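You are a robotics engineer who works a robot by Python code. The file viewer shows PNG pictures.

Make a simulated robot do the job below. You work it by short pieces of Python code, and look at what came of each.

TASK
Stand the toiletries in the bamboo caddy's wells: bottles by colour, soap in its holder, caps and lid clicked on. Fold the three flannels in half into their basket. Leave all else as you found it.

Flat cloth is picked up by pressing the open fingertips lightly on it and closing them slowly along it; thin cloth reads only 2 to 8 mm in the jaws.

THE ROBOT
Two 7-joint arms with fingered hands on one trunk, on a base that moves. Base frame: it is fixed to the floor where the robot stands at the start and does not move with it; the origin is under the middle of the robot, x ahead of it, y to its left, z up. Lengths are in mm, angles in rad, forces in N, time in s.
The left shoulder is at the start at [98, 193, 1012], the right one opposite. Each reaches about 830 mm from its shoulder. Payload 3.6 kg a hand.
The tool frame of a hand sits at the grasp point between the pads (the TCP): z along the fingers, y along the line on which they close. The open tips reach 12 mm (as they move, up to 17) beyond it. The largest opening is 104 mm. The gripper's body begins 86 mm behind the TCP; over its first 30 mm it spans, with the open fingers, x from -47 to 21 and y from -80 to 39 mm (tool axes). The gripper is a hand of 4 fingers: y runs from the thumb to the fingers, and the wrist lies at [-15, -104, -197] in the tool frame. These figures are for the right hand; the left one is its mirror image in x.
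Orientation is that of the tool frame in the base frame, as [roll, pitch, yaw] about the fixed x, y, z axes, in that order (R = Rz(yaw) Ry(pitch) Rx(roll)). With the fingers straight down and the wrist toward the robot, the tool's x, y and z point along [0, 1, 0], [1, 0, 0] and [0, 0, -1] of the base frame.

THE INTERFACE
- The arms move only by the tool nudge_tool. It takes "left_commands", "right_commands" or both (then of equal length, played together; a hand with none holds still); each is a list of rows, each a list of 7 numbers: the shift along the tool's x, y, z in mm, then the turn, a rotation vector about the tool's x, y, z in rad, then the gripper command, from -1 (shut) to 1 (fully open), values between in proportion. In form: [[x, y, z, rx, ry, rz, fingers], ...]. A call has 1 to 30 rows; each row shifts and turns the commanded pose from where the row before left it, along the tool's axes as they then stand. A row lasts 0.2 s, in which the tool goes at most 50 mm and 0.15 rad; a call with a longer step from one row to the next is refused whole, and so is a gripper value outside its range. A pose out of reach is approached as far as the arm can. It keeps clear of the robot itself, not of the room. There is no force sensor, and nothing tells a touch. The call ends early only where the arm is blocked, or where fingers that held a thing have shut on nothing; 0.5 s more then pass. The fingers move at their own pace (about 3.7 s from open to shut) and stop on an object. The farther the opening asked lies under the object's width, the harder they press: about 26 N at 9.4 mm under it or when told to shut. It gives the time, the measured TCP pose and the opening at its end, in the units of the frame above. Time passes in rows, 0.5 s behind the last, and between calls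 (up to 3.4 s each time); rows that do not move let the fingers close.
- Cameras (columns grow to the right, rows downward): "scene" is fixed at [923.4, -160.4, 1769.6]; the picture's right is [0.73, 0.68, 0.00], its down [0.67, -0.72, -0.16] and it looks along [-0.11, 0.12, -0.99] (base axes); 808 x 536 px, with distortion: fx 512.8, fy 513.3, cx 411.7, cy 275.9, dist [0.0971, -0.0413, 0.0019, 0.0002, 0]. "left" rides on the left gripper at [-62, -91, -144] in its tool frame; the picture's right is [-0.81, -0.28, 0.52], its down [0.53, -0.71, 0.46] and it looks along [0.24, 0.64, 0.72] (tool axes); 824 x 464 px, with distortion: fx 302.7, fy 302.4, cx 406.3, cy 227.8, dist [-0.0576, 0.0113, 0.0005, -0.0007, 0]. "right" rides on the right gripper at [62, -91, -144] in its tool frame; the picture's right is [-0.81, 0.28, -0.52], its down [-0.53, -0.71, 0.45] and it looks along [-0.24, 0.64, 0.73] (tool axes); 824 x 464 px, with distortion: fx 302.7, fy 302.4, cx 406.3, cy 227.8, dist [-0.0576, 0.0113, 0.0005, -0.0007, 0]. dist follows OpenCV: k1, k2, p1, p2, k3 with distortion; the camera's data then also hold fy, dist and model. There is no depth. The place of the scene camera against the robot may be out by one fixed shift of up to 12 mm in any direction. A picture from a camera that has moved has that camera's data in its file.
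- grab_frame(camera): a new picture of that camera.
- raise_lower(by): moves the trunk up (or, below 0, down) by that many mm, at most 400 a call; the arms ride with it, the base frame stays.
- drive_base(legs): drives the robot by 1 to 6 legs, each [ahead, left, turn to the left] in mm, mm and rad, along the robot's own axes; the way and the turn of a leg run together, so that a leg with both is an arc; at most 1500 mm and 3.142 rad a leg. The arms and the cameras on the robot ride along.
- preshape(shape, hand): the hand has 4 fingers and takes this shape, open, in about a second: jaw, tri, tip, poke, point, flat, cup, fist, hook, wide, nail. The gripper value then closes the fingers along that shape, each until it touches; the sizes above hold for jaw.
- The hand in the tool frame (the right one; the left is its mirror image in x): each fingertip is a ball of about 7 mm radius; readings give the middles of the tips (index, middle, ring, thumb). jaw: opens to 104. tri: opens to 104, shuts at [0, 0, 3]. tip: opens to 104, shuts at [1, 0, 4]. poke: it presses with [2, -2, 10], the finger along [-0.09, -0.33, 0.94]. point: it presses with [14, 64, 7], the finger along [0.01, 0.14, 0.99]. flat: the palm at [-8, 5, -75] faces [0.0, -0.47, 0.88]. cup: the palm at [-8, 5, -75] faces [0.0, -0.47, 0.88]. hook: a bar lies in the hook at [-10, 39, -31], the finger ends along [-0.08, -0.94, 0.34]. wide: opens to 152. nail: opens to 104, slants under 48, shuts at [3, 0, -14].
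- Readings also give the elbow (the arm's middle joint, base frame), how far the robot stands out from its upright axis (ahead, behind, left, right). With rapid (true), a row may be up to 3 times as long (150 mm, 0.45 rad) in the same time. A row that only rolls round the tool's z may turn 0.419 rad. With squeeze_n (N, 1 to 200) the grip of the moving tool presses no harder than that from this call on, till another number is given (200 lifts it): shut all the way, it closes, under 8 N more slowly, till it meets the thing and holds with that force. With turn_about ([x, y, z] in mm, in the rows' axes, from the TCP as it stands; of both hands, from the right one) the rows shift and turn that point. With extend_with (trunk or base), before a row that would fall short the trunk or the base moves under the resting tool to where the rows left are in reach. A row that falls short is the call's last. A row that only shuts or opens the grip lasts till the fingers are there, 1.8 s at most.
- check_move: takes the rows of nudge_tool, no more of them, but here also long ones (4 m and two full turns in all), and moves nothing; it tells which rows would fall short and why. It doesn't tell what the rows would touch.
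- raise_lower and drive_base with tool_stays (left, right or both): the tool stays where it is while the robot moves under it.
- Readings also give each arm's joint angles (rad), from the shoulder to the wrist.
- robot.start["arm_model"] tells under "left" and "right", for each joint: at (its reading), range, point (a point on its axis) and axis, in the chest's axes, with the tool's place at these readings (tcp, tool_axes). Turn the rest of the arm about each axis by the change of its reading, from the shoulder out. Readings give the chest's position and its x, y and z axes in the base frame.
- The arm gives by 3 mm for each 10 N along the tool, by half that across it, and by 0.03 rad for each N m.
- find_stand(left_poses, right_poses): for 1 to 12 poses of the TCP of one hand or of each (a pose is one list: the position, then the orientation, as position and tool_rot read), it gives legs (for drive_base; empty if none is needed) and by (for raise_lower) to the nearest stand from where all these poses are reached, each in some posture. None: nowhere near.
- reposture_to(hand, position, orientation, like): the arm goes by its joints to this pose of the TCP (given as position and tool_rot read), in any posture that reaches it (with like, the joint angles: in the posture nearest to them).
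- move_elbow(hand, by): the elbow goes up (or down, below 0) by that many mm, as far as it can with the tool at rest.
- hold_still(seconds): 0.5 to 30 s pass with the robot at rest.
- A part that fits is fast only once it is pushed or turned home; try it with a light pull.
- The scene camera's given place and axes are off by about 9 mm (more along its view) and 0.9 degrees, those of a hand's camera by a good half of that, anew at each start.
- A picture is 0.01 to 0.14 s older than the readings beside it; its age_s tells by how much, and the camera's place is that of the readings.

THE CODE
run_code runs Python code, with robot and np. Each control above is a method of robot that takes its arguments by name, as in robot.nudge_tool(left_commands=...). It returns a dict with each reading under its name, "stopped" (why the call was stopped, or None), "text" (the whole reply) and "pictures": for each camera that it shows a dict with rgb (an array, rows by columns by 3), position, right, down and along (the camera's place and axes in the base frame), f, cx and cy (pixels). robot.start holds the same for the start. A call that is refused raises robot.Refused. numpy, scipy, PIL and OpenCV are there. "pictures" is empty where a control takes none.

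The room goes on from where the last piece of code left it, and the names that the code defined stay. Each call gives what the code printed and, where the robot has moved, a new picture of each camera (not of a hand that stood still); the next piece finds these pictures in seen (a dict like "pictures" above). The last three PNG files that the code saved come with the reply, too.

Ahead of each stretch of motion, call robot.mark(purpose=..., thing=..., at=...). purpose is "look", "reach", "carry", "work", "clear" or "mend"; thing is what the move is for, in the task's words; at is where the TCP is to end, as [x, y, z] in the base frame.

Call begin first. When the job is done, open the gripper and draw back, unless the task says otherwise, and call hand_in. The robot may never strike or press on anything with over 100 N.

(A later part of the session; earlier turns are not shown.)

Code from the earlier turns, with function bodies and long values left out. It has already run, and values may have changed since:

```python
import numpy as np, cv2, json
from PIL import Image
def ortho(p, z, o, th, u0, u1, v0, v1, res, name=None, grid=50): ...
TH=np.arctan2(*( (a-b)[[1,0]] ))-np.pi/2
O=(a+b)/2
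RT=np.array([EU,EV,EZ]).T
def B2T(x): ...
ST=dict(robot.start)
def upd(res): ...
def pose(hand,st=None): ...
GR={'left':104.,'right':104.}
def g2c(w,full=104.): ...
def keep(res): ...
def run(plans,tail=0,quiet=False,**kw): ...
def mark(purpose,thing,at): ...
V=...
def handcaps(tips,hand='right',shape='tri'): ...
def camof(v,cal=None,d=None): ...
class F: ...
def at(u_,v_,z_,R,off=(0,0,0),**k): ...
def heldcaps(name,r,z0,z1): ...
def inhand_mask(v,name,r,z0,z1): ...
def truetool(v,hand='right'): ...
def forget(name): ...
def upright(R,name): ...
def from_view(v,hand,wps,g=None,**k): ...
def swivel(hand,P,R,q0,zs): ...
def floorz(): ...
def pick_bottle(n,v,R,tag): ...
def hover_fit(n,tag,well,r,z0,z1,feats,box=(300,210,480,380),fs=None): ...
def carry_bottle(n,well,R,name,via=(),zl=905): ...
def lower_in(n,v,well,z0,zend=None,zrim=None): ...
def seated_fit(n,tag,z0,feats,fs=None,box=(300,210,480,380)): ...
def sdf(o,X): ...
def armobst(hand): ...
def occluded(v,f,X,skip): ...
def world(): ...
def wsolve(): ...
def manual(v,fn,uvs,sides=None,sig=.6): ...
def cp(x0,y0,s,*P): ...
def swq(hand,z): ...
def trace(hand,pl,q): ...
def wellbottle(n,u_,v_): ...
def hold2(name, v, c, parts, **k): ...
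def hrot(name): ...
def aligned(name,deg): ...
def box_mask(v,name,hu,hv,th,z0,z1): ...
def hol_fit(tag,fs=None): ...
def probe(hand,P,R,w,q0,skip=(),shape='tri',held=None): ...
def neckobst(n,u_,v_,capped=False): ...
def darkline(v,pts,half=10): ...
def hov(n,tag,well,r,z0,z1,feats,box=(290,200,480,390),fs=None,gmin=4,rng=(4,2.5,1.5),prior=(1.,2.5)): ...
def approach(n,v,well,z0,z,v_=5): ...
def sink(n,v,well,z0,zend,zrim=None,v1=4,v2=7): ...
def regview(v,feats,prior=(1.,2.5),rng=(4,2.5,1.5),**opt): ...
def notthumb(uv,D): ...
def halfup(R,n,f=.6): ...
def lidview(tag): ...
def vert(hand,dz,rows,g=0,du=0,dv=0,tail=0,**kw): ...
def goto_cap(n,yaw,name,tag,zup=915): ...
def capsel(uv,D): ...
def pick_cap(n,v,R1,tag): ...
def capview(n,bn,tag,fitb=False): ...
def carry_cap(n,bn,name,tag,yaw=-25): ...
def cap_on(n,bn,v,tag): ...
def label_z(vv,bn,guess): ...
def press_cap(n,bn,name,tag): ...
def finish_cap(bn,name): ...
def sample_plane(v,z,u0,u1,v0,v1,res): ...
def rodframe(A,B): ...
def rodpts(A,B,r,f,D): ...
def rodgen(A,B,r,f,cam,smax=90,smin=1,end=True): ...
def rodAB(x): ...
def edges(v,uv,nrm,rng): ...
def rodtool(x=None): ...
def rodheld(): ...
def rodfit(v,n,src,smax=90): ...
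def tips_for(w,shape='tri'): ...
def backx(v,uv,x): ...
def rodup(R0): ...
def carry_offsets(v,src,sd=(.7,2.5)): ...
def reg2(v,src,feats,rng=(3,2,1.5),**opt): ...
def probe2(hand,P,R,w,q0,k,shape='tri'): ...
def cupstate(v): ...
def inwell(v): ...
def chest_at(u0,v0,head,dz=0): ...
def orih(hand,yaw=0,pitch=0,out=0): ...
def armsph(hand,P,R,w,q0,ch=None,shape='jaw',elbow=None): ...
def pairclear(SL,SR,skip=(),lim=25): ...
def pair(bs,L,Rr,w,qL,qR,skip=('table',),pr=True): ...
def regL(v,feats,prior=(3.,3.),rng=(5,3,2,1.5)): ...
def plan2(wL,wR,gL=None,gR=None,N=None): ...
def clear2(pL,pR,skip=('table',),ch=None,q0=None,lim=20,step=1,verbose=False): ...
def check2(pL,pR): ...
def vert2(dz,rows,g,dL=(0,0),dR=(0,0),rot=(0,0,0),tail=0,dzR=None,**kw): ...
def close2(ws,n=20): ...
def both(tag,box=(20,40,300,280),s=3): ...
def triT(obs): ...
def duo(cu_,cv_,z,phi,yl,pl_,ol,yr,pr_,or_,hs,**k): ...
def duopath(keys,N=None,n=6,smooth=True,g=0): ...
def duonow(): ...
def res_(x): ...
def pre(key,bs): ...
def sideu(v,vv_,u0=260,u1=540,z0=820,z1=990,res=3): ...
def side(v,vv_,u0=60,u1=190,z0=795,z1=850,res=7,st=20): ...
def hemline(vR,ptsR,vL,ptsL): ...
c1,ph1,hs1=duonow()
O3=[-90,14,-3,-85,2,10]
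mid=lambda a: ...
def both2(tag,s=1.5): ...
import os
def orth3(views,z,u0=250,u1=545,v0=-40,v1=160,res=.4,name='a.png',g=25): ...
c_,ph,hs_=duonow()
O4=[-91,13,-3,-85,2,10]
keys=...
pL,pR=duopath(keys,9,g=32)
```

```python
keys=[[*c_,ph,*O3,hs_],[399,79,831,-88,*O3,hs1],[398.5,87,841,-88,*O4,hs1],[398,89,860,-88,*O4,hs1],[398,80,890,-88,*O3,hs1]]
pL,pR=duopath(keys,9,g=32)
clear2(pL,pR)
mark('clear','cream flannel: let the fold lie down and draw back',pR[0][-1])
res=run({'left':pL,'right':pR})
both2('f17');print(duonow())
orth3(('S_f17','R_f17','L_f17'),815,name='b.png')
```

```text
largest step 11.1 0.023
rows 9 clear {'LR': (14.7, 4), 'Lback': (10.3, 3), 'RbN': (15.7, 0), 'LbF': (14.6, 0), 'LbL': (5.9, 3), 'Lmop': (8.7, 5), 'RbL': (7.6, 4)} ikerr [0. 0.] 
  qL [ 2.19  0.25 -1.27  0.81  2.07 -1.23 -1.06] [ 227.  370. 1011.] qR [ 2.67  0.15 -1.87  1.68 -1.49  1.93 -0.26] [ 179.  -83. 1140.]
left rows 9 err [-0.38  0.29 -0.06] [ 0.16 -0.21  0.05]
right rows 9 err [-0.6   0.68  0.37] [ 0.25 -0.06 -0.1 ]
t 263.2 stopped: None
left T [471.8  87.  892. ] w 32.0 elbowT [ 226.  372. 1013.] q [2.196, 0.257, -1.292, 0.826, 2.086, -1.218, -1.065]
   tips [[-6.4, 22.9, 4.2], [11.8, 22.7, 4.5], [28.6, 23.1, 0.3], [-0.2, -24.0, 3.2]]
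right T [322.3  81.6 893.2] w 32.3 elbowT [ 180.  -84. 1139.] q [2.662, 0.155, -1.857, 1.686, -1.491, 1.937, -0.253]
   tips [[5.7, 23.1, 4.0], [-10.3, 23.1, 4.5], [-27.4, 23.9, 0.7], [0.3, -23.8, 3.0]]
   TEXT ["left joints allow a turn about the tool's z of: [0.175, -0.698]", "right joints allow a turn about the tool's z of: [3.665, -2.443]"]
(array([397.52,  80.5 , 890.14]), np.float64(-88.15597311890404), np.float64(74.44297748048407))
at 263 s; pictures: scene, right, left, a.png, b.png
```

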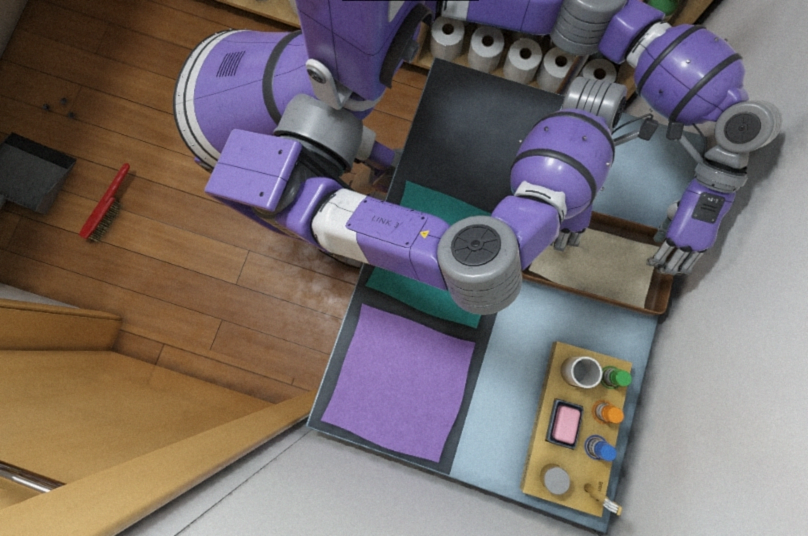

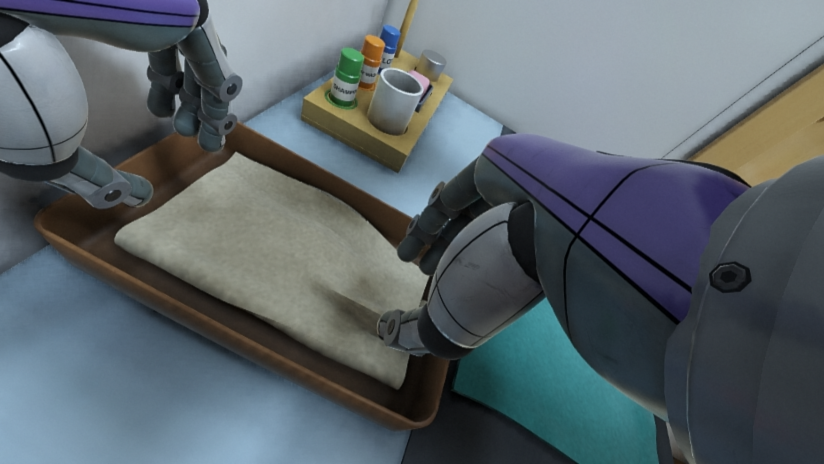

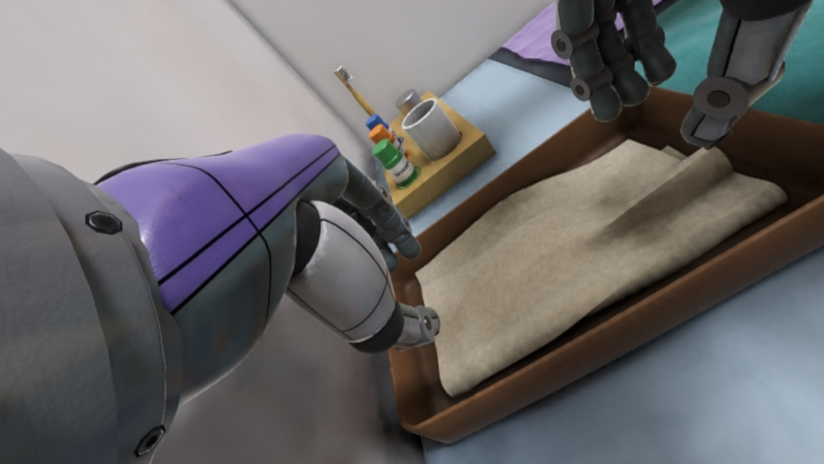

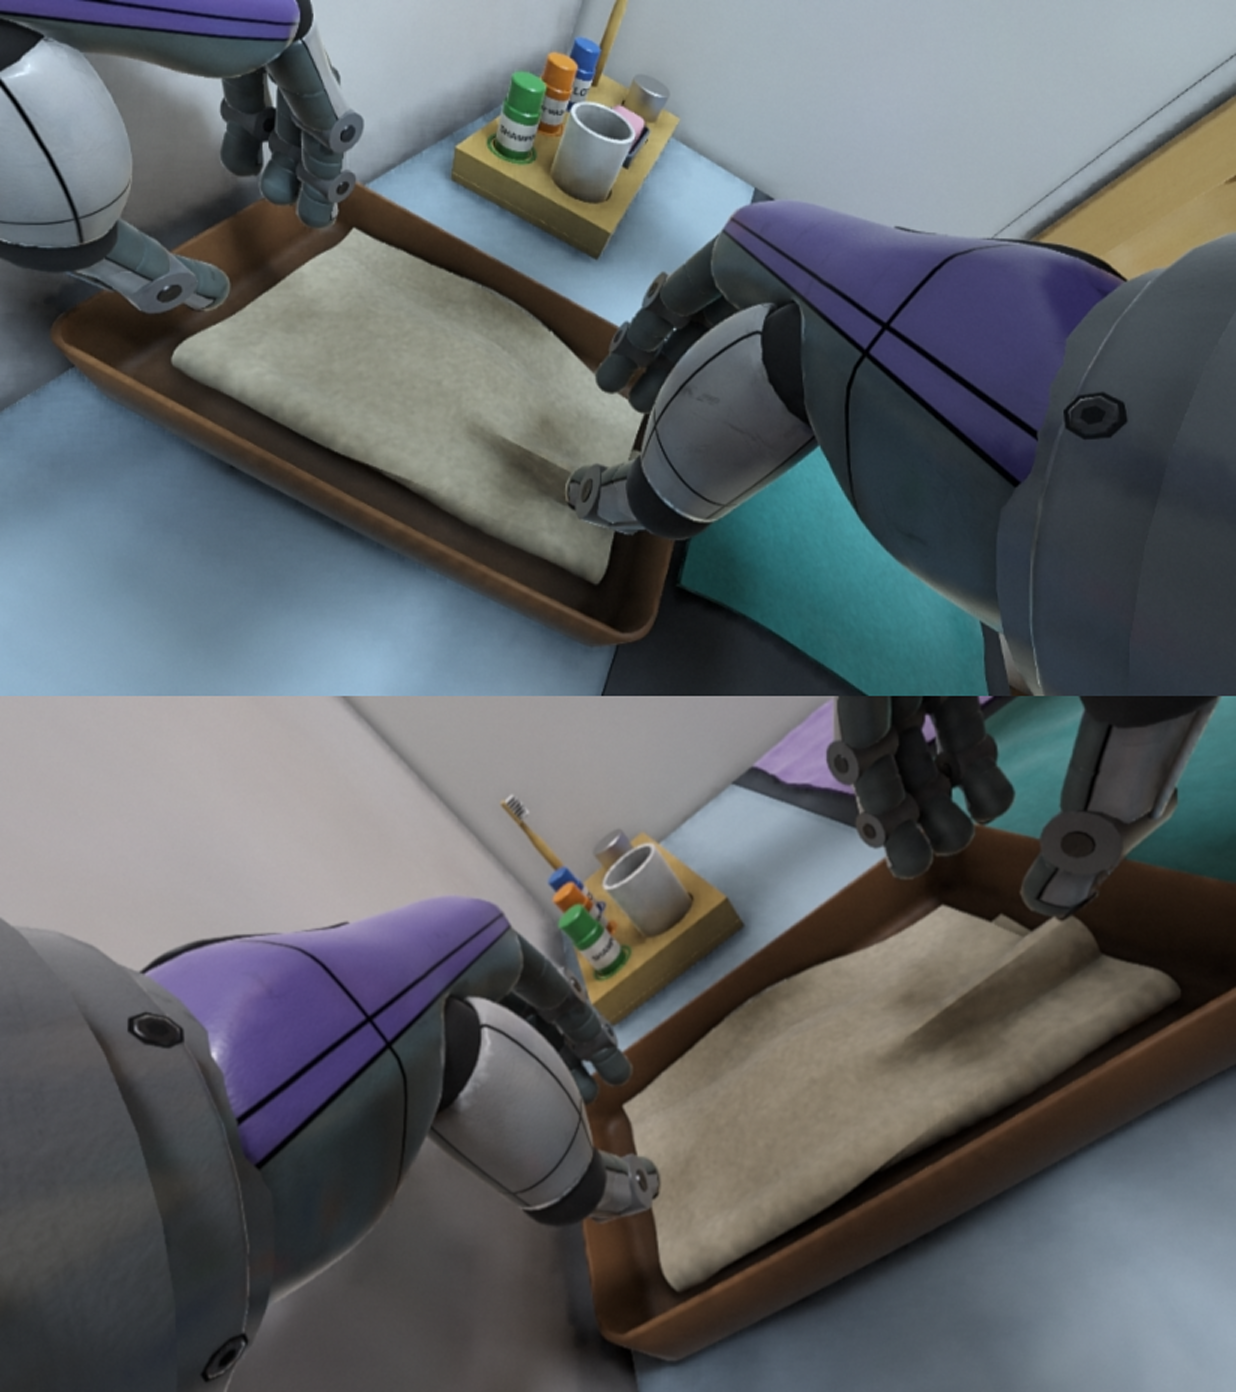

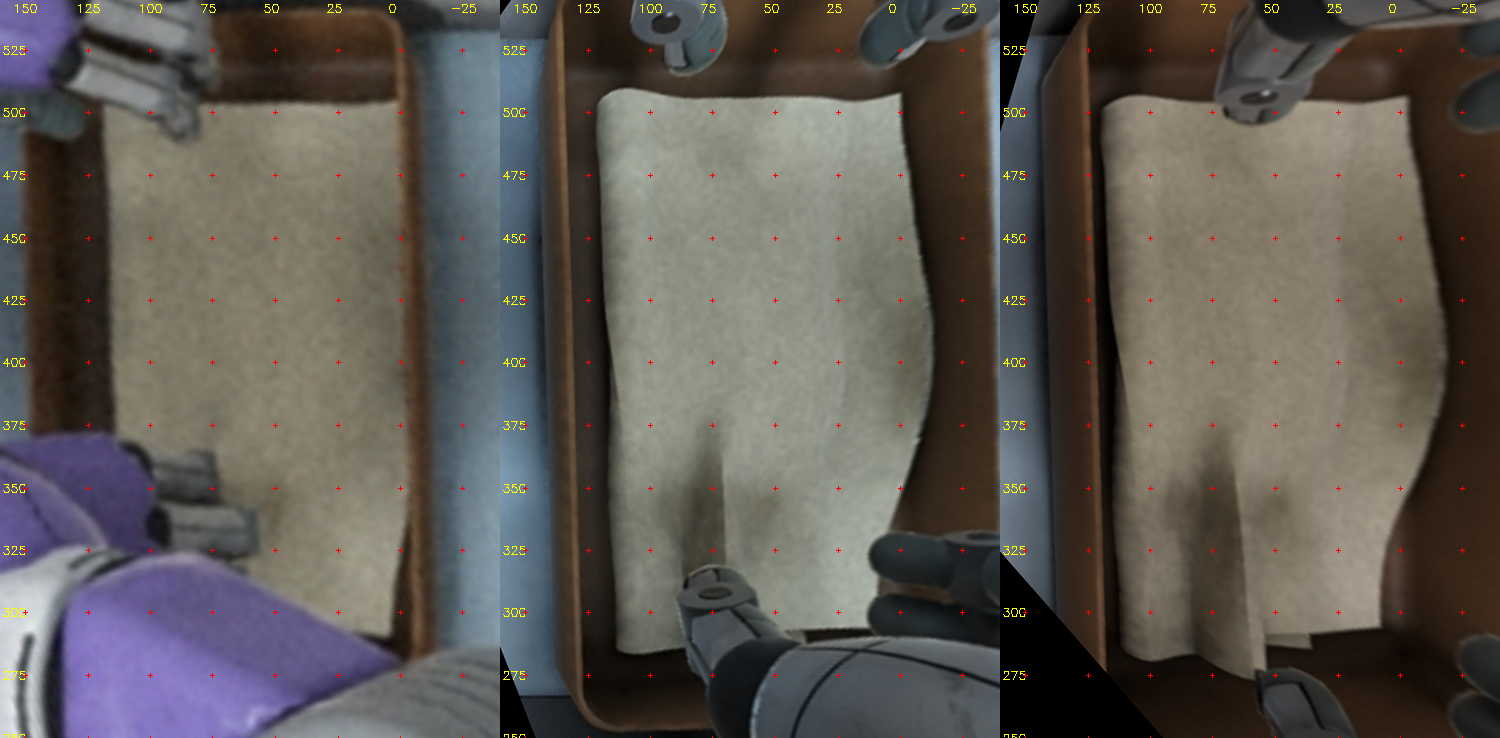

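```python
for w in (6,32,60,80,100):
    tp=np.array(tips_for(w,'jaw'),float);print(w,[ [np.round(x,0).tolist() if hasattr(x,'__len__') else x for x in cap] for cap in handcaps(tp,'right')][-6:])
a_=cv2.resize(V['L_f17'][1]['rgb'][110:300,560:810],None,fx=5,fy=5,interpolation=cv2.INTER_CUBIC)
Image.fromarray((255*(a_/255.)**.7).astype('uint8')).save('a.png')
a_=cv2.resize(V['R_f17'][1]['rgb'][120:440,20:480],None,fx=3,fy=3,interpolation=cv2.INTER_CUBIC)
Image.fromarray((255*(a_/255.)**.7).astype('uint8')).save('b.png')
```

```text
6 [[[0.0, -17.0, -52.0], [0.0, -13.0, -19.0], 11.5], [[0.0, -13.0, -19.0], [0.0, -10.0, 2.0], 8.5], [[8.0, 20.0, -88.0], [-30.0, 20.0, -88.0], 16], [[-12.0, 10.0, -95.0], [-15.0, -55.0, -140.0], 34], [[-15.0, -55.0, -140.0], [-15.0, -104.0, -197.0], 42], [[62.0, -91.0, -144.0], [70.0, -105.0, -160.0], 18]]
32 [[[0.0, -23.0, -52.0], [0.0, -23.0, -19.0], 11.5], [[0.0, -23.0, -19.0], [0.0, -23.0, 2.0], 8.5], [[8.0, 20.0, -88.0], [-30.0, 20.0, -88.0], 16], [[-12.0, 10.0, -95.0], [-15.0, -55.0, -140.0], 34], [[-15.0, -55.0, -140.0], [-15.0, -104.0, -197.0], 42], [[62.0, -91.0, -144.0], [70.0, -105.0, -160.0], 18]]
60 [[[0.0, -29.0, -52.0], [0.0, -34.0, -19.0], 11.5], [[0.0, -34.0, -19.0], [0.0, -37.0, 2.0], 8.5], [[8.0, 20.0, -88.0], [-30.0, 20.0, -88.0], 16], [[-12.0, 10.0, -95.0], [-15.0, -55.0, -140.0], 34], [[-15.0, -55.0, -140.0], [-15.0, -104.0, -197.0], 42], [[62.0, -91.0, -144.0], [70.0, -105.0, -160.0], 18]]
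80 [[[0.0, -34.0, -52.0], [0.0, -42.0, -19.0], 11.5], [[0.0, -42.0, -19.0], [0.0, -47.0, 2.0], 8.5], [[8.0, 20.0, -88.0], [-30.0, 20.0, -88.0], 16], [[-12.0, 10.0, -95.0], [-15.0, -55.0, -140.0], 34], [[-15.0, -55.0, -140.0], [-15.0, -104.0, -197.0], 42], [[62.0, -91.0, -144.0], [70.0, -105.0, -160.0], 18]]
100 [[[0.0, -39.0, -52.0], [0.0, -50.0, -19.0], 11.5], [[0.0, -50.0, -19.0], [0.0, -57.0, 2.0], 8.5], [[8.0, 20.0, -88.0], [-30.0, 20.0, -88.0], 16], [[-12.0, 10.0, -95.0], [-15.0, -55.0, -140.0], 34], [[-15.0, -55.0, -140.0], [-15.0, -104.0, -197.0], 42], [[62.0, -91.0, -144.0], [70.0, -105.0, -160.0], 18]]
at 263 s; pictures: a.png, b.png
```

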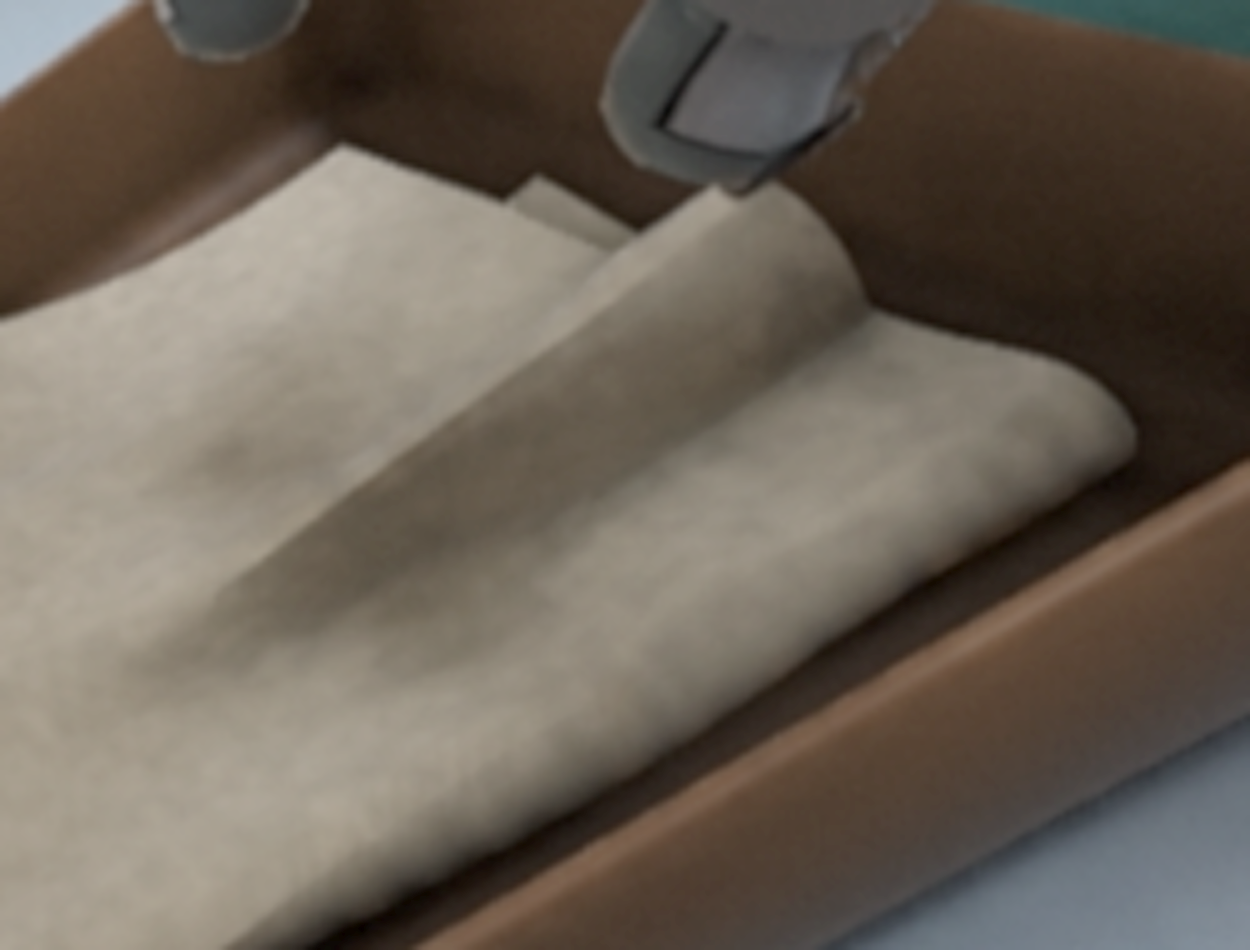

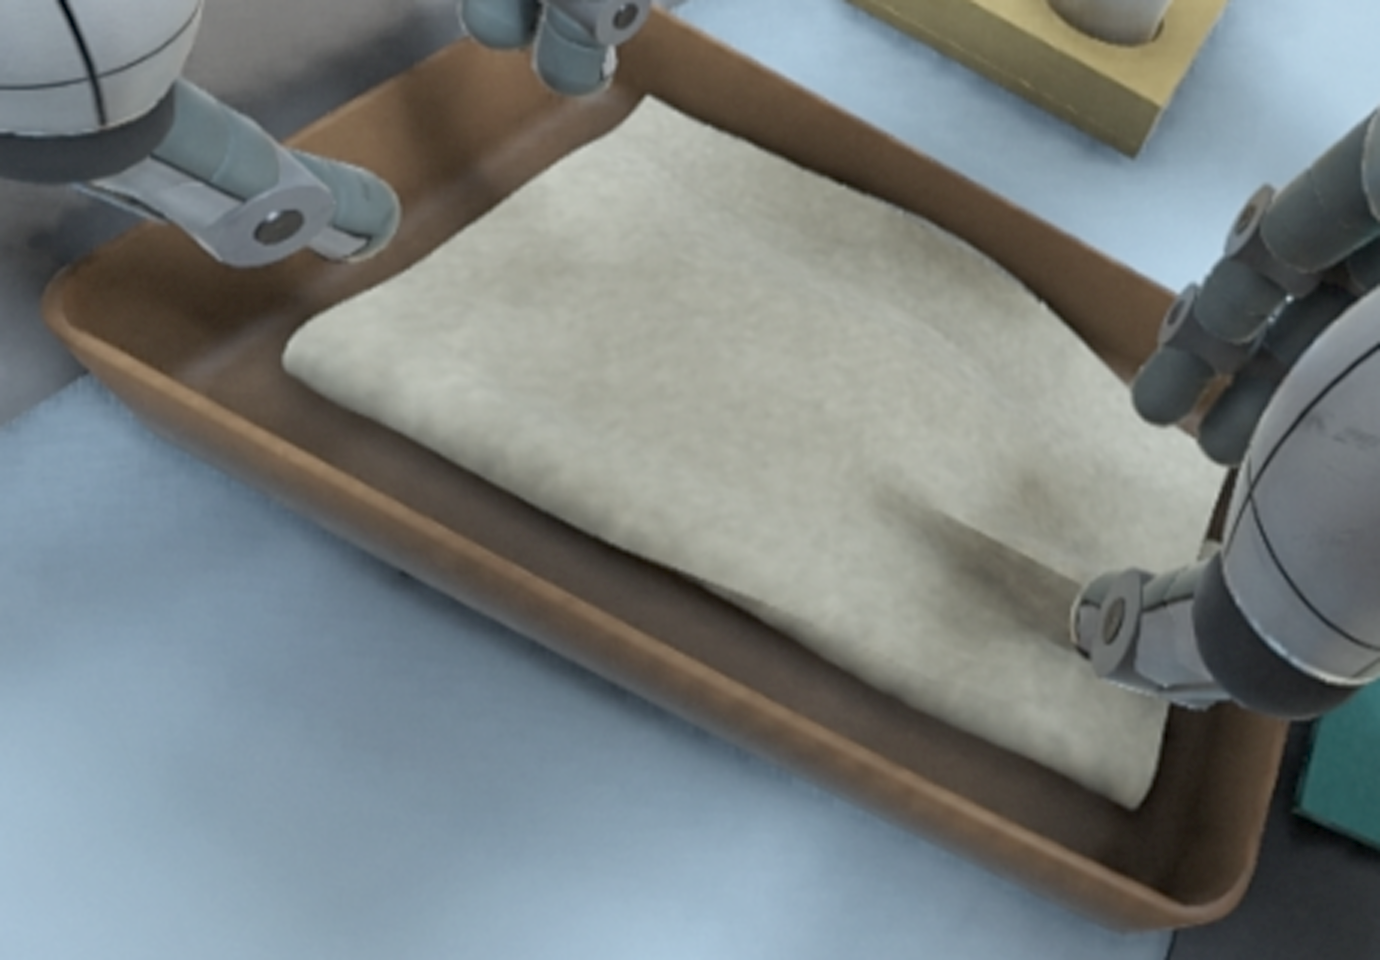

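```python
qL0=np.array(ST['left_joint angles']);qR0=np.array(ST['right_joint angles'])
def thumbpose(hand,u_,vt,z_,w,o):
    """pose with the thumb tip's middle over (u_,vt), TCP height z_"""
    R_=orih(hand,*o);d=at(u_,vt,z_,R_,(0,-(w/2+7.3),0));d['p'][2]=z_;return d
def test(uL,uR,oL,oR,w,vL=120,vR=113,z_=823):
    a=thumbpose('left',uL,vL,z_,w,oL);b_=thumbpose('right',uR,vR,z_,w,oR)
    SL,qL,eL,EL=armsph('left',a['p'],a['R'],w,qL0);SR,qR,eR,ER=armsph('right',b_['p'],b_['R'],w,qR0)
    print(uL,uR,oL,oR,w,pairclear(SL,SR,('table',),15),round(eL,1),round(eR,1),qL[[3,5,6]],qR[5])
for w in (60,6):
  for uL,uR,oL,oR in [(474,324,(-90,.7,-3),(-85,.7,10)),(474,316,(-90,.7,-3),(-85,.7,10)),(474,316,(-90,.7,-3),(-78,.7,10)),(474,316,(-90,.7,-3),(-92,.7,10)),(468,314,(-88,.7,0),(-80,.7,8)),(468,314,(-88,.7,0),(-72,.7,8)),(476,314,(-88,.7,-2),(-80,.7,8)),(476,314,(-88,3,-2),(-80,-2,8))]:
    test(uL,uR,oL,oR,w)
```

```text
474 324 (-90, 0.7, -3) (-85, 0.7, 10) 60 {'LR': (-11.2, 72, 18), 'Lback': 13.3, 'LbF': 14.4, 'LbL': 4.9, 'RbL': 6.4} 0.0 0.0 [ 0.72 -1.22 -1.04] 1.834554335460293
474 316 (-90, 0.7, -3) (-85, 0.7, 10) 60 {'LR': (-11.3, 72, 18), 'Lback': 13.3, 'RbN': 9.8, 'LbF': 14.4, 'LbL': 4.9, 'RbL': 6.1} 0.0 0.0 [ 0.72 -1.22 -1.04] 1.8393785415868233
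474 316 (-90, 0.7, -3) (-78, 0.7, 10) 60 {'LR': (-14.0, 72, 18), 'Lback': 13.3, 'LbF': 14.4, 'LbL': 4.9, 'RbL': 6.0} 0.0 0.0 [ 0.72 -1.22 -1.04] 1.799421517673926
474 316 (-90, 0.7, -3) (-92, 0.7, 10) 60 {'LR': (-12.6, 72, 55), 'Lback': 13.3, 'RbN': -0.3, 'LbF': 14.4, 'LbL': 4.9, 'RbL': 5.8} 0.0 0.0 [ 0.72 -1.22 -1.04] 1.872982702997906
468 314 (-88, 0.7, 0) (-80, 0.7, 8) 60 {'LR': (-15.5, 72, 18), 'Lback': 11.4, 'LbL': 4.7, 'RbL': 6.0} 0.0 0.0 [ 0.69 -1.25 -1.  ] 1.8214162433931638
468 314 (-88, 0.7, 0) (-72, 0.7, 8) 60 {'LR': (-17.5, 72, 18), 'Lback': 11.4, 'LbL': 4.7, 'RbL': 5.9} 0.0 0.0 [ 0.69 -1.25 -1.  ] 1.771537944011506
476 314 (-88, 0.7, -2) (-80, 0.7, 8) 60 {'LR': (-16.5, 72, 18), 'Lback': 10.3, 'LbF': 9.4, 'LbL': 5.0, 'RbL': 6.0} 0.0 0.0 [ 0.68 -1.23 -1.02] 1.8214162433931638
476 314 (-88, 3, -2) (-80, -2, 8) 60 {'LR': (-3.7, 72, 18), 'Lback': 10.4, 'LbF': 9.5, 'LbL': 4.2, 'RbL': 5.9} 0.0 0.0 [ 0.71 -1.21 -1.04] 1.7931298161349467
474 324 (-90, 0.7, -3) (-85, 0.7, 10) 6 {'LR': (-12.2, 72, 18), 'Lback': 13.3, 'LbF': 12.3, 'LbL': -0.9, 'RbL': 0.6} 0.0 0.0 [ 0.79 -1.23 -1.05] 1.847385476461129
474 316 (-90, 0.7, -3) (-85, 0.7, 10) 6 {'LR': (-12.2, 72, 18), 'Lback': 13.3, 'RbN': 7.6, 'LbF': 12.3, 'LbL': -0.9, 'RbL': 0.3} 0.0 0.0 [ 0.79 -1.23 -1.05] 1.8516837841575902
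474 316 (-90, 0.7, -3) (-78, 0.7, 10) 6 {'LR': (-13.6, 72, 18), 'Lback': 13.3, 'RbN': 13.3, 'LbF': 12.3, 'LbL': -0.9, 'RbL': 0.9} 0.0 0.0 [ 0.79 -1.23 -1.05] 1.8148062167784702
474 316 (-90, 0.7, -3) (-92, 0.7, 10) 6 {'LR': (-14.2, 72, 55), 'Lback': 13.3, 'RbN': 2.5, 'LbF': 12.3, 'LbL': -0.9, 'RbL': -0.2} 0.0 0.0 [ 0.79 -1.23 -1.05] 1.884122755767655
468 314 (-88, 0.7, 0) (-80, 0.7, 8) 6 {'LR': (-14.9, 72, 18), 'Lback': 12.4, 'RbN': 10.7, 'LbL': -1.1, 'RbL': 0.6} 0.0 0.0 [ 0.78 -1.25 -1.  ] 1.8357315542869237
468 314 (-88, 0.7, 0) (-72, 0.7, 8) 6 {'LR': (-14.4, 72, 18), 'Lback': 12.4, 'LbL': -1.1, 'RbL': 1.1} 0.0 0.0 [ 0.78 -1.25 -1.  ] 1.7903878639518613
476 314 (-88, 0.7, -2) (-80, 0.7, 8) 6 {'LR': (-15.7, 72, 18), 'Lback': 11.2, 'RbN': 10.7, 'LbF': 9.2, 'LbL': -0.8, 'RbL': 0.6} 0.0 0.0 [ 0.77 -1.23 -1.02] 1.8357315542869237
476 314 (-88, 3, -2) (-80, -2, 8) 6 {'LR': (-3.5, 72, 18), 'Lback': 11.3, 'RbN': 10.9, 'LbF': 9.2, 'LbL': -2.0, 'RbL': 1.6} 0.0 0.0 [ 0.79 -1.21 -1.03] 1.807051075674759
at 263 s; pictures: none, as the robot has not moved
```

```python
def thp(hand,u_,v_,z_,w,o,**k): return at(u_,v_,z_,orih(hand,*o),(0,-(w/2+7.3),2.8),**k)
oL=(-90,12,-3);oR=(-85,9,8);wL_,wR_=56,20
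aL=[thp('left',468,90,828,wL_,oL)];aR=[thp('right',332,60,830,wR_,oR)]
pL,pR=plan2(aL,aR,wL_,wR_,8)
clear2(pL,pR,verbose=True)
for vL_,vR_ in((90,60),(115,85),(117,100)):
    a=thp('left',468,vL_,819,wL_,oL);b_=thp('right',332,vR_,819,wR_,oR)
    SL,qL,eL,EL=armsph('left',a['p'],a['R'],wL_,qL0);SR,qR,eR,ER=armsph('right',b_['p'],b_['R'],wR_,qR0);print(pairclear(SL,SR,('table',),20),qR[5],EL.round())
```

```text
0 [472.  87. 892.] [ 2.2   0.26 -1.29  0.83  2.09 -1.22 -1.06] [ 226.  372. 1013.] | [322.  82. 893.] [ 2.66  0.15 -1.86  1.68 -1.49  1.94 -0.25] [ 180.  -83. 1139.]
1 [472.  85. 889.] [ 2.19  0.25 -1.29  0.83  2.08 -1.21 -1.06] [ 226.  371. 1012.] | [323.  80. 890.] [ 2.66  0.15 -1.86  1.68 -1.49  1.94 -0.25] [ 180.  -84. 1138.]
2 [471.  82. 884.] [ 2.18  0.25 -1.3   0.83  2.08 -1.2  -1.06] [ 227.  370. 1009.] | [324.  76. 884.] [ 2.65  0.15 -1.88  1.69 -1.5   1.94 -0.25] [ 182.  -84. 1135.]
3 [470.  78. 876.] [ 2.17  0.24 -1.3   0.83  2.07 -1.19 -1.06] [ 227.  367. 1006.] | [325.  70. 876.] [ 2.64  0.15 -1.9   1.69 -1.52  1.93 -0.25] [ 183.  -84. 1130.]
4 [470.  72. 865.] [ 2.16  0.23 -1.31  0.82  2.07 -1.17 -1.07] [ 227.  362. 1001.] | [327.  62. 864.] [ 2.62  0.15 -1.93  1.69 -1.54  1.93 -0.26] [ 186.  -84. 1125.]
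5 [469.  65. 854.] [ 2.15  0.21 -1.32  0.82  2.06 -1.16 -1.07] [227. 358. 997.] | [330.  55. 853.] [ 2.6   0.15 -1.95  1.68 -1.56  1.93 -0.26] [ 188.  -84. 1119.]
6 [468.  61. 846.] [ 2.14  0.2  -1.33  0.81  2.05 -1.15 -1.07] [227. 354. 994.] | [331.  49. 844.] [ 2.59  0.15 -1.97  1.68 -1.57  1.93 -0.26] [ 190.  -84. 1114.]
7 [468.  58. 841.] [ 2.13  0.19 -1.33  0.81  2.05 -1.14 -1.07] [227. 352. 991.] | [332.  45. 838.] [ 2.58  0.15 -1.99  1.68 -1.58  1.93 -0.26] [ 191.  -84. 1111.]
8 [467.  56. 838.] [ 2.13  0.19 -1.33  0.8   2.05 -1.14 -1.07] [227. 350. 990.] | [333.  43. 835.] [ 2.57  0.15 -2.    1.67 -1.59  1.92 -0.26] [ 191.  -83. 1109.]
rows 8 clear {'LR': (-5.7, 8), 'Lback': (14.6, 0), 'Lmop': (10.0, 0), 'LbR': (16.3, 8), 'RbR': (16.1, 8)} ikerr [0. 0.] 
  qL [ 2.13  0.19 -1.33  0.8   2.05 -1.14 -1.07] [227. 350. 990.] qR [ 2.57  0.15 -2.    1.67 -1.59  1.92 -0.26] [ 191.  -83. 1109.]
{'LR': (-6.8, 18, 18), 'Lback': 18.5, 'LbR': 12.5, 'RbR': 11.9} 1.9116250337946272 [227. 350. 985.]
{'LR': (-6.8, 18, 18), 'Lback': 18.5, 'Lmop': 11.1, 'LbL': 4.6} 1.924950001022437 [225. 372. 983.]
{'LR': (-16.9, 72, 55), 'Lback': 18.5, 'Lmop': 9.9, 'LbL': 2.6, 'RbL': 11.2} 1.9328766446793977 [225. 373. 983.]
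(hand, wps, g=None, N=None, nmin=1)
at 263 s; pictures: none, as the robot has not moved
```

```python
for uL_,uR_,oL,oR in ((472,322,(-90,14,-3),(-85,7,10)),(472,325,(-90,14,-3),(-85,7,10)),(472,325,(-90,15,-3),(-85,8,10)),(472,325,(-90,14,-3),(-82,8,10))):
  print(uL_,uR_,oL,oR)
  for vL_,vR_ in((90,60),(115,85),(116,100)):
    a=thp('left',uL_,vL_,819,wL_,oL);b_=thp('right',uR_,vR_,819,wR_,oR)
    SL,qL,eL,EL=armsph('left',a['p'],a['R'],wL_,qL0);SR,qR,eR,ER=armsph('right',b_['p'],b_['R'],wR_,qR0);print('  ',pairclear(SL,SR,('table',),20),qR[5].round(2),EL.round())
  tp=np.array(tips_for(wR_,'jaw'));print(B2T(b_['p']+tp@b_['R'].T).round(1))
```

```text
472 322 (-90, 14, -3) (-85, 7, 10)
   {'LR': (13.8, 62, 18), 'Lback': 14.3, 'RbN': 11.3, 'LbF': 18.2, 'LbR': 14.4, 'RbR': 10.3} 1.89 [227. 349. 982.]
   {'LR': (12.7, 72, 55), 'Lback': 14.3, 'Lmop': 12.3, 'RbN': 12.3, 'LbF': 17.3, 'LbL': 3.7} 1.9 [225. 370. 980.]
   {'LR': (1.7, 72, 18), 'Lback': 14.3, 'Lmop': 11.7, 'RbN': 12.8, 'LbF': 17.2, 'LbL': 2.7, 'RbL': 11.9} 1.91 [225. 371. 980.]
[[330.3  66.2 823.5]
 [313.7  64.7 820.1]
 [296.3  62.6 821.1]
 [321.9 100.  819.3]]
472 325 (-90, 14, -3) (-85, 7, 10)
   {'LR': (12.0, 62, 18), 'Lback': 14.3, 'RbN': 14.3, 'LbF': 18.2, 'LbR': 14.4, 'RbR': 10.2} 1.89 [227. 349. 982.]
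   {'LR': (10.9, 72, 55), 'Lback': 14.3, 'Lmop': 12.3, 'RbN': 15.2, 'LbF': 17.3, 'LbL': 3.7} 1.9 [225. 370. 980.]
   {'LR': (-0.0, 72, 55), 'Lback': 14.3, 'Lmop': 11.7, 'RbN': 15.8, 'LbF': 17.2, 'LbL': 2.7, 'RbL': 12.0} 1.91 [225. 371. 980.]
[[333.3  66.2 823.5]
 [316.7  64.7 820.1]
 [299.3  62.6 821.1]
 [324.9 100.  819.3]]
472 325 (-90, 15, -3) (-85, 8, 10)
   {'LR': (12.1, 62, 18), 'Lback': 14.2, 'RbN': 14.3, 'LbF': 18.3, 'LbR': 15.5, 'RbR': 11.2} 1.9 [226. 351. 980.]
   {'LR': (10.2, 72, 55), 'Lback': 14.2, 'Lmop': 10.8, 'RbN': 15.2, 'LbF': 17.3, 'LbL': 3.2} 1.91 [224. 372. 978.]
   {'LR': (-0.7, 72, 55), 'Lback': 14.2, 'Lmop': 10.2, 'RbN': 15.7, 'LbF': 17.3, 'LbL': 2.3, 'RbL': 11.5} 1.92 [224. 373. 978.]
[[333.2  66.2 824.1]
 [316.6  64.7 820.7]
 [299.2  62.7 821.7]
 [324.9 100.  819.3]]
472 325 (-90, 14, -3) (-82, 8, 10)
   {'LR': (12.9, 62, 18), 'Lback': 14.3, 'RbN': 16.9, 'LbF': 18.2, 'LbR': 14.4, 'RbR': 10.6} 1.88 [227. 349. 982.]
   {'LR': (11.6, 72, 18), 'Lback': 14.3, 'Lmop': 12.3, 'RbN': 17.8, 'LbF': 17.3, 'LbL': 3.7} 1.89 [225. 370. 980.]
   {'LR': (-2.4, 72, 18), 'Lback': 14.3, 'Lmop': 11.7, 'RbN': 18.3, 'LbF': 17.2, 'LbL': 2.7, 'RbL': 11.8} 1.9 [225. 371. 980.]
[[334.9  66.7 824.1]
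 [318.4  64.3 820.7]
 [301.2  61.5 821.7]
 [324.9 100.  819.3]]
at 263 s; pictures: none, as the robot has not moved
```

```python
oL=(-90,14,-3);oR=(-85,8,10)
aL=[thp('left',472,89,823.5,wL_,oL)];aR=[thp('right',324,58,823.5,wR_,oR)]
pL,pR=plan2(aL,aR,wL_,wR_,7)
clear2(pL,pR)
mark('mend','cream flannel: even its halves',pR[0][-1])
res=run({'left':pL,'right':pR})
def tipsT(h):
    p,R_=pose(h);return B2T(p+np.array(ST[h+'_fingertips'])@R_.T).round(1)
print(tipsT('left'),tipsT('right'))
both2('f18')
```

```text
rows 7 clear {'LR': (11.6, 7), 'Lback': (14.3, 5), 'Lmop': (10.0, 0), 'RbN': (14.1, 7), 'LbF': (18.2, 7), 'LbR': (15.4, 7), 'RbR': (11.0, 7)} ikerr [0. 0.] 
  qL [ 2.11  0.18 -1.31  0.77  2.07 -1.13 -1.12] [227. 348. 985.] qR [ 2.57  0.17 -2.    1.75 -1.6   1.9  -0.19] [ 190.  -91. 1108.]
left rows 7 err [-0.31 -0.25 -0.24] [-0.24  0.08 -0.14]
right rows 7 err [ 0.02 -0.75  0.2 ] [-0.01  0.09  0.2 ]
t 265.0 stopped: None
left T [471.1  55.2 834.5] w 53.9 elbowT [227. 348. 982.] q [2.094, 0.176, -1.285, 0.768, 2.044, -1.141, -1.119]
   tips [[-6.2, 34.8, 3.6], [10.8, 34.9, 4.0], [27.7, 35.6, 0.4], [-0.3, -35.5, 3.3]]
right T [324.6  40.5 828.8] w 20.2 elbowT [ 190.  -91. 1110.] q [2.576, 0.173, -2.005, 1.749, -1.6, 1.894, -0.192]
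   tips [[5.6, 17.2, 3.9], [-11.1, 17.3, 3.6], [-26.7, 17.1, 0.7], [-0.1, -17.7, 2.5]]
   TEXT ["left joints allow a turn about the tool's z of: [0.175, -0.698]", "right joints allow a turn about the tool's z of: [3.491, -2.269]"]
[[464.6  20.6 839.3]
 [481.6  20.3 839.8]
 [498.3  20.5 844.3]
 [471.5  88.8 822.6]] [[331.9  23.5 828.3]
 [315.5  22.  825.7]
 [299.6  21.1 825.9]
 [323.8  57.7 823.9]]
at 265 s; pictures: scene, right, left, a.png
```

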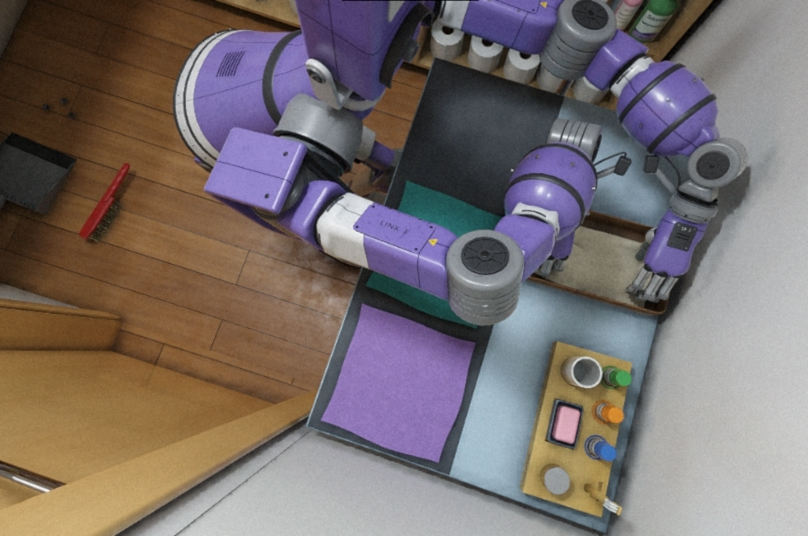

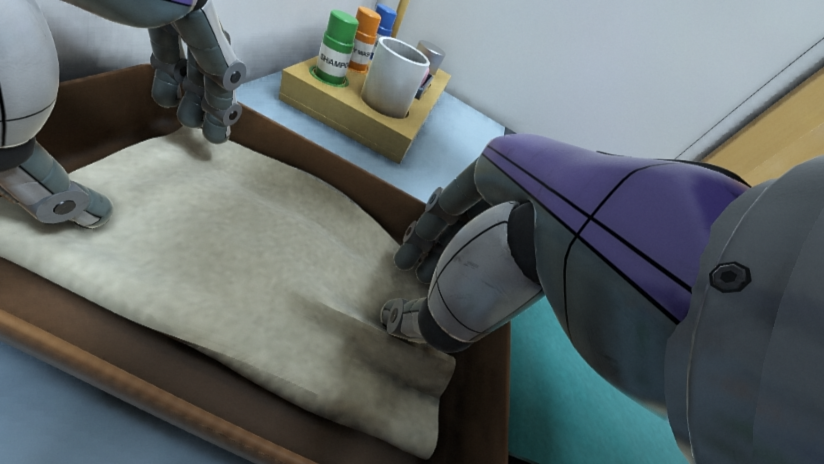

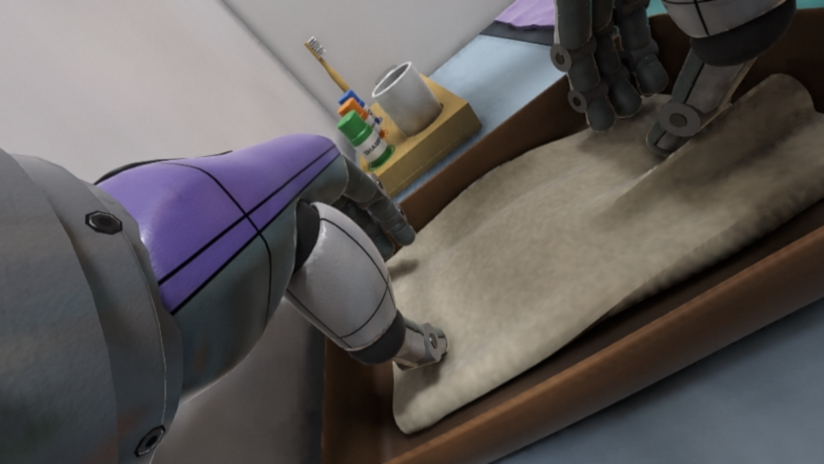

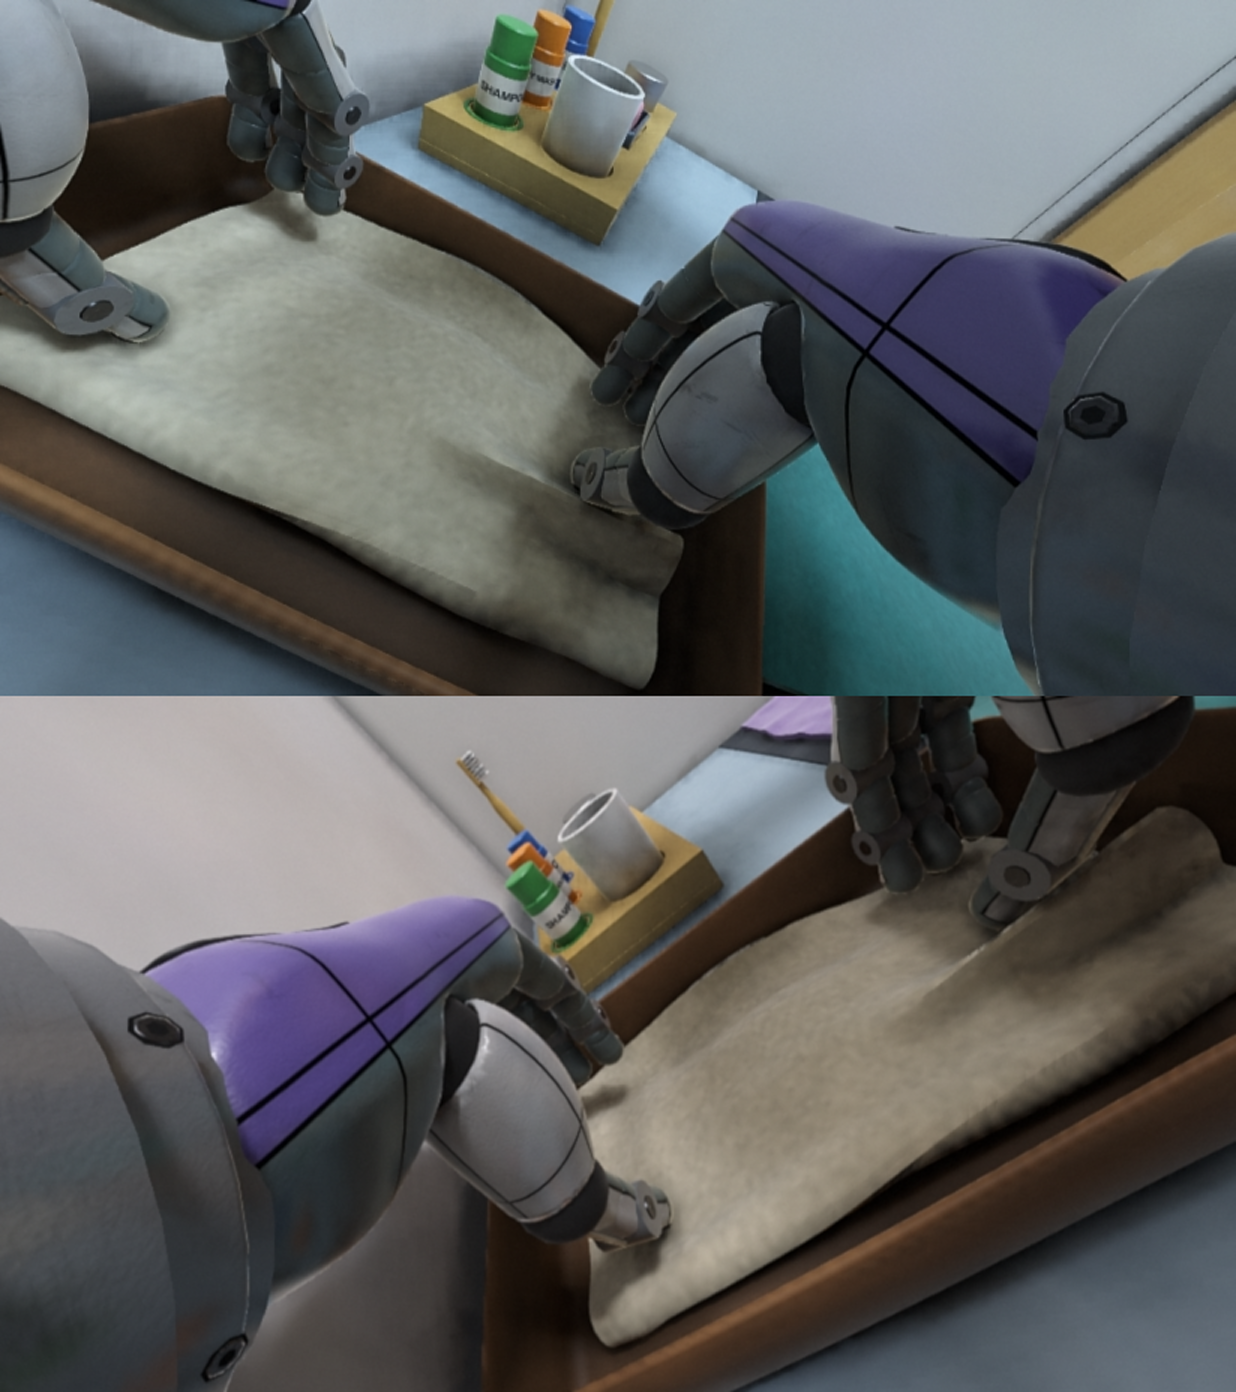

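```python
def step2(dL,dR,rows=1,tail=0,g=None,**kw):
    cm={};p0={}
    for h,d in(('left',dL),('right',dR)):
        p,R_=pose(h);p0[h]=p.copy();dd=(RT@np.array(d,float))@R_/rows;gg=g2c(GR[h] if g is None else g[h])
        cm[h+'_commands']=[[*map(float,dd),0,0,0,gg]]*rows+[[0,0,0,0,0,0,gg]]*tail
    res=upd(robot.nudge_tool(**cm,**kw));keep(res)
    for h,d in(('left',dL),('right',dR)):
        p,R_=pose(h);print(h,'asked',d,'went',((p-p0[h])@RT).round(1),'tips',tipsT(h).tolist(),'w',ST[h+'_grip_width'],res['stopped'])
step2((0,0,-3.6),(0,0,-4.9),2)
```

```text
left asked (0, 0, -3.6) went [-0.   0.2 -3.1] tips [[464.6, 20.8, 836.1], [481.6, 20.6, 836.7], [498.2, 20.7, 841.2], [471.5, 89.0, 819.5]] w 53.9 None
right asked (0, 0, -4.9) went [ 0.   0.1 -5.1] tips [[332.0, 23.6, 823.2], [315.5, 22.1, 820.6], [299.7, 21.2, 820.8], [323.8, 57.8, 818.8]] w 20.4 None
at 266 s; pictures: scene, right, left
```

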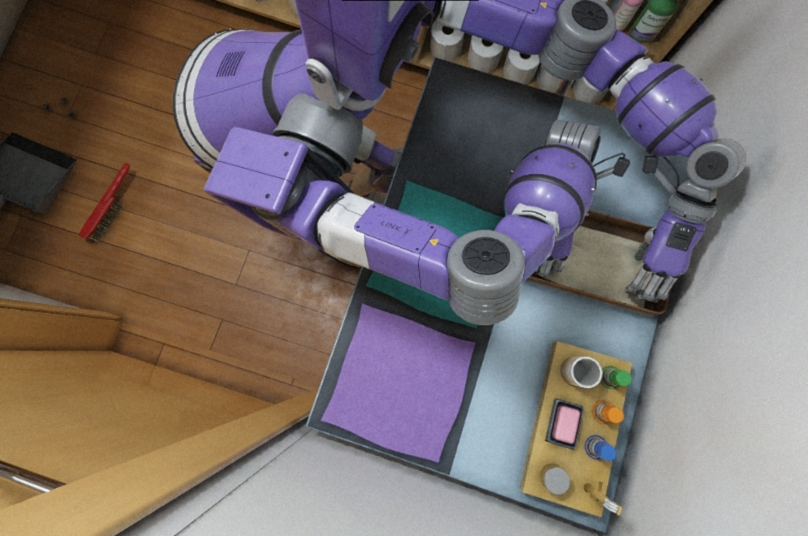

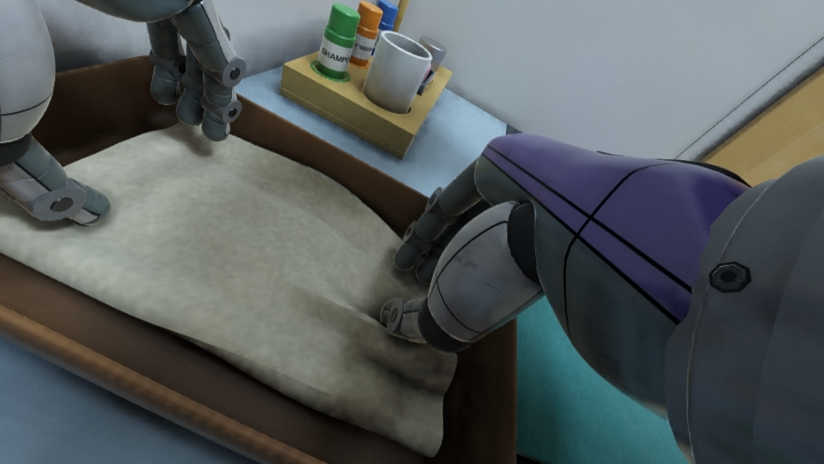

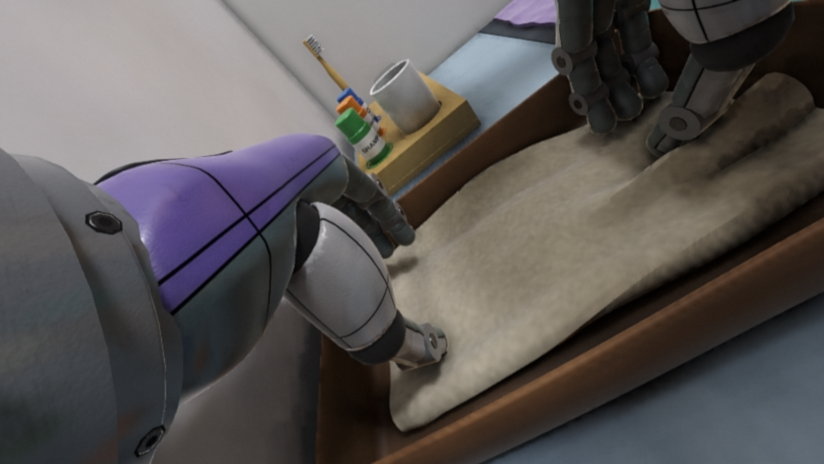

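```python
step2((0,0,-1.5),(0,0,-2.2),1)
both2('f19')
```

```text
left asked (0, 0, -1.5) went [-0.2 -0.2 -0.8] tips [[464.3, 20.6, 835.3], [481.3, 20.3, 835.9], [498.0, 20.5, 840.4], [471.4, 88.9, 818.8]] w 55.4 None
right asked (0, 0, -2.2) went [ 0.   0.3 -0.7] tips [[332.0, 23.9, 822.5], [315.6, 22.4, 819.9], [299.7, 21.5, 820.0], [323.4, 57.2, 817.6]] w 18.9 None
at 267 s; pictures: scene, a.png
```

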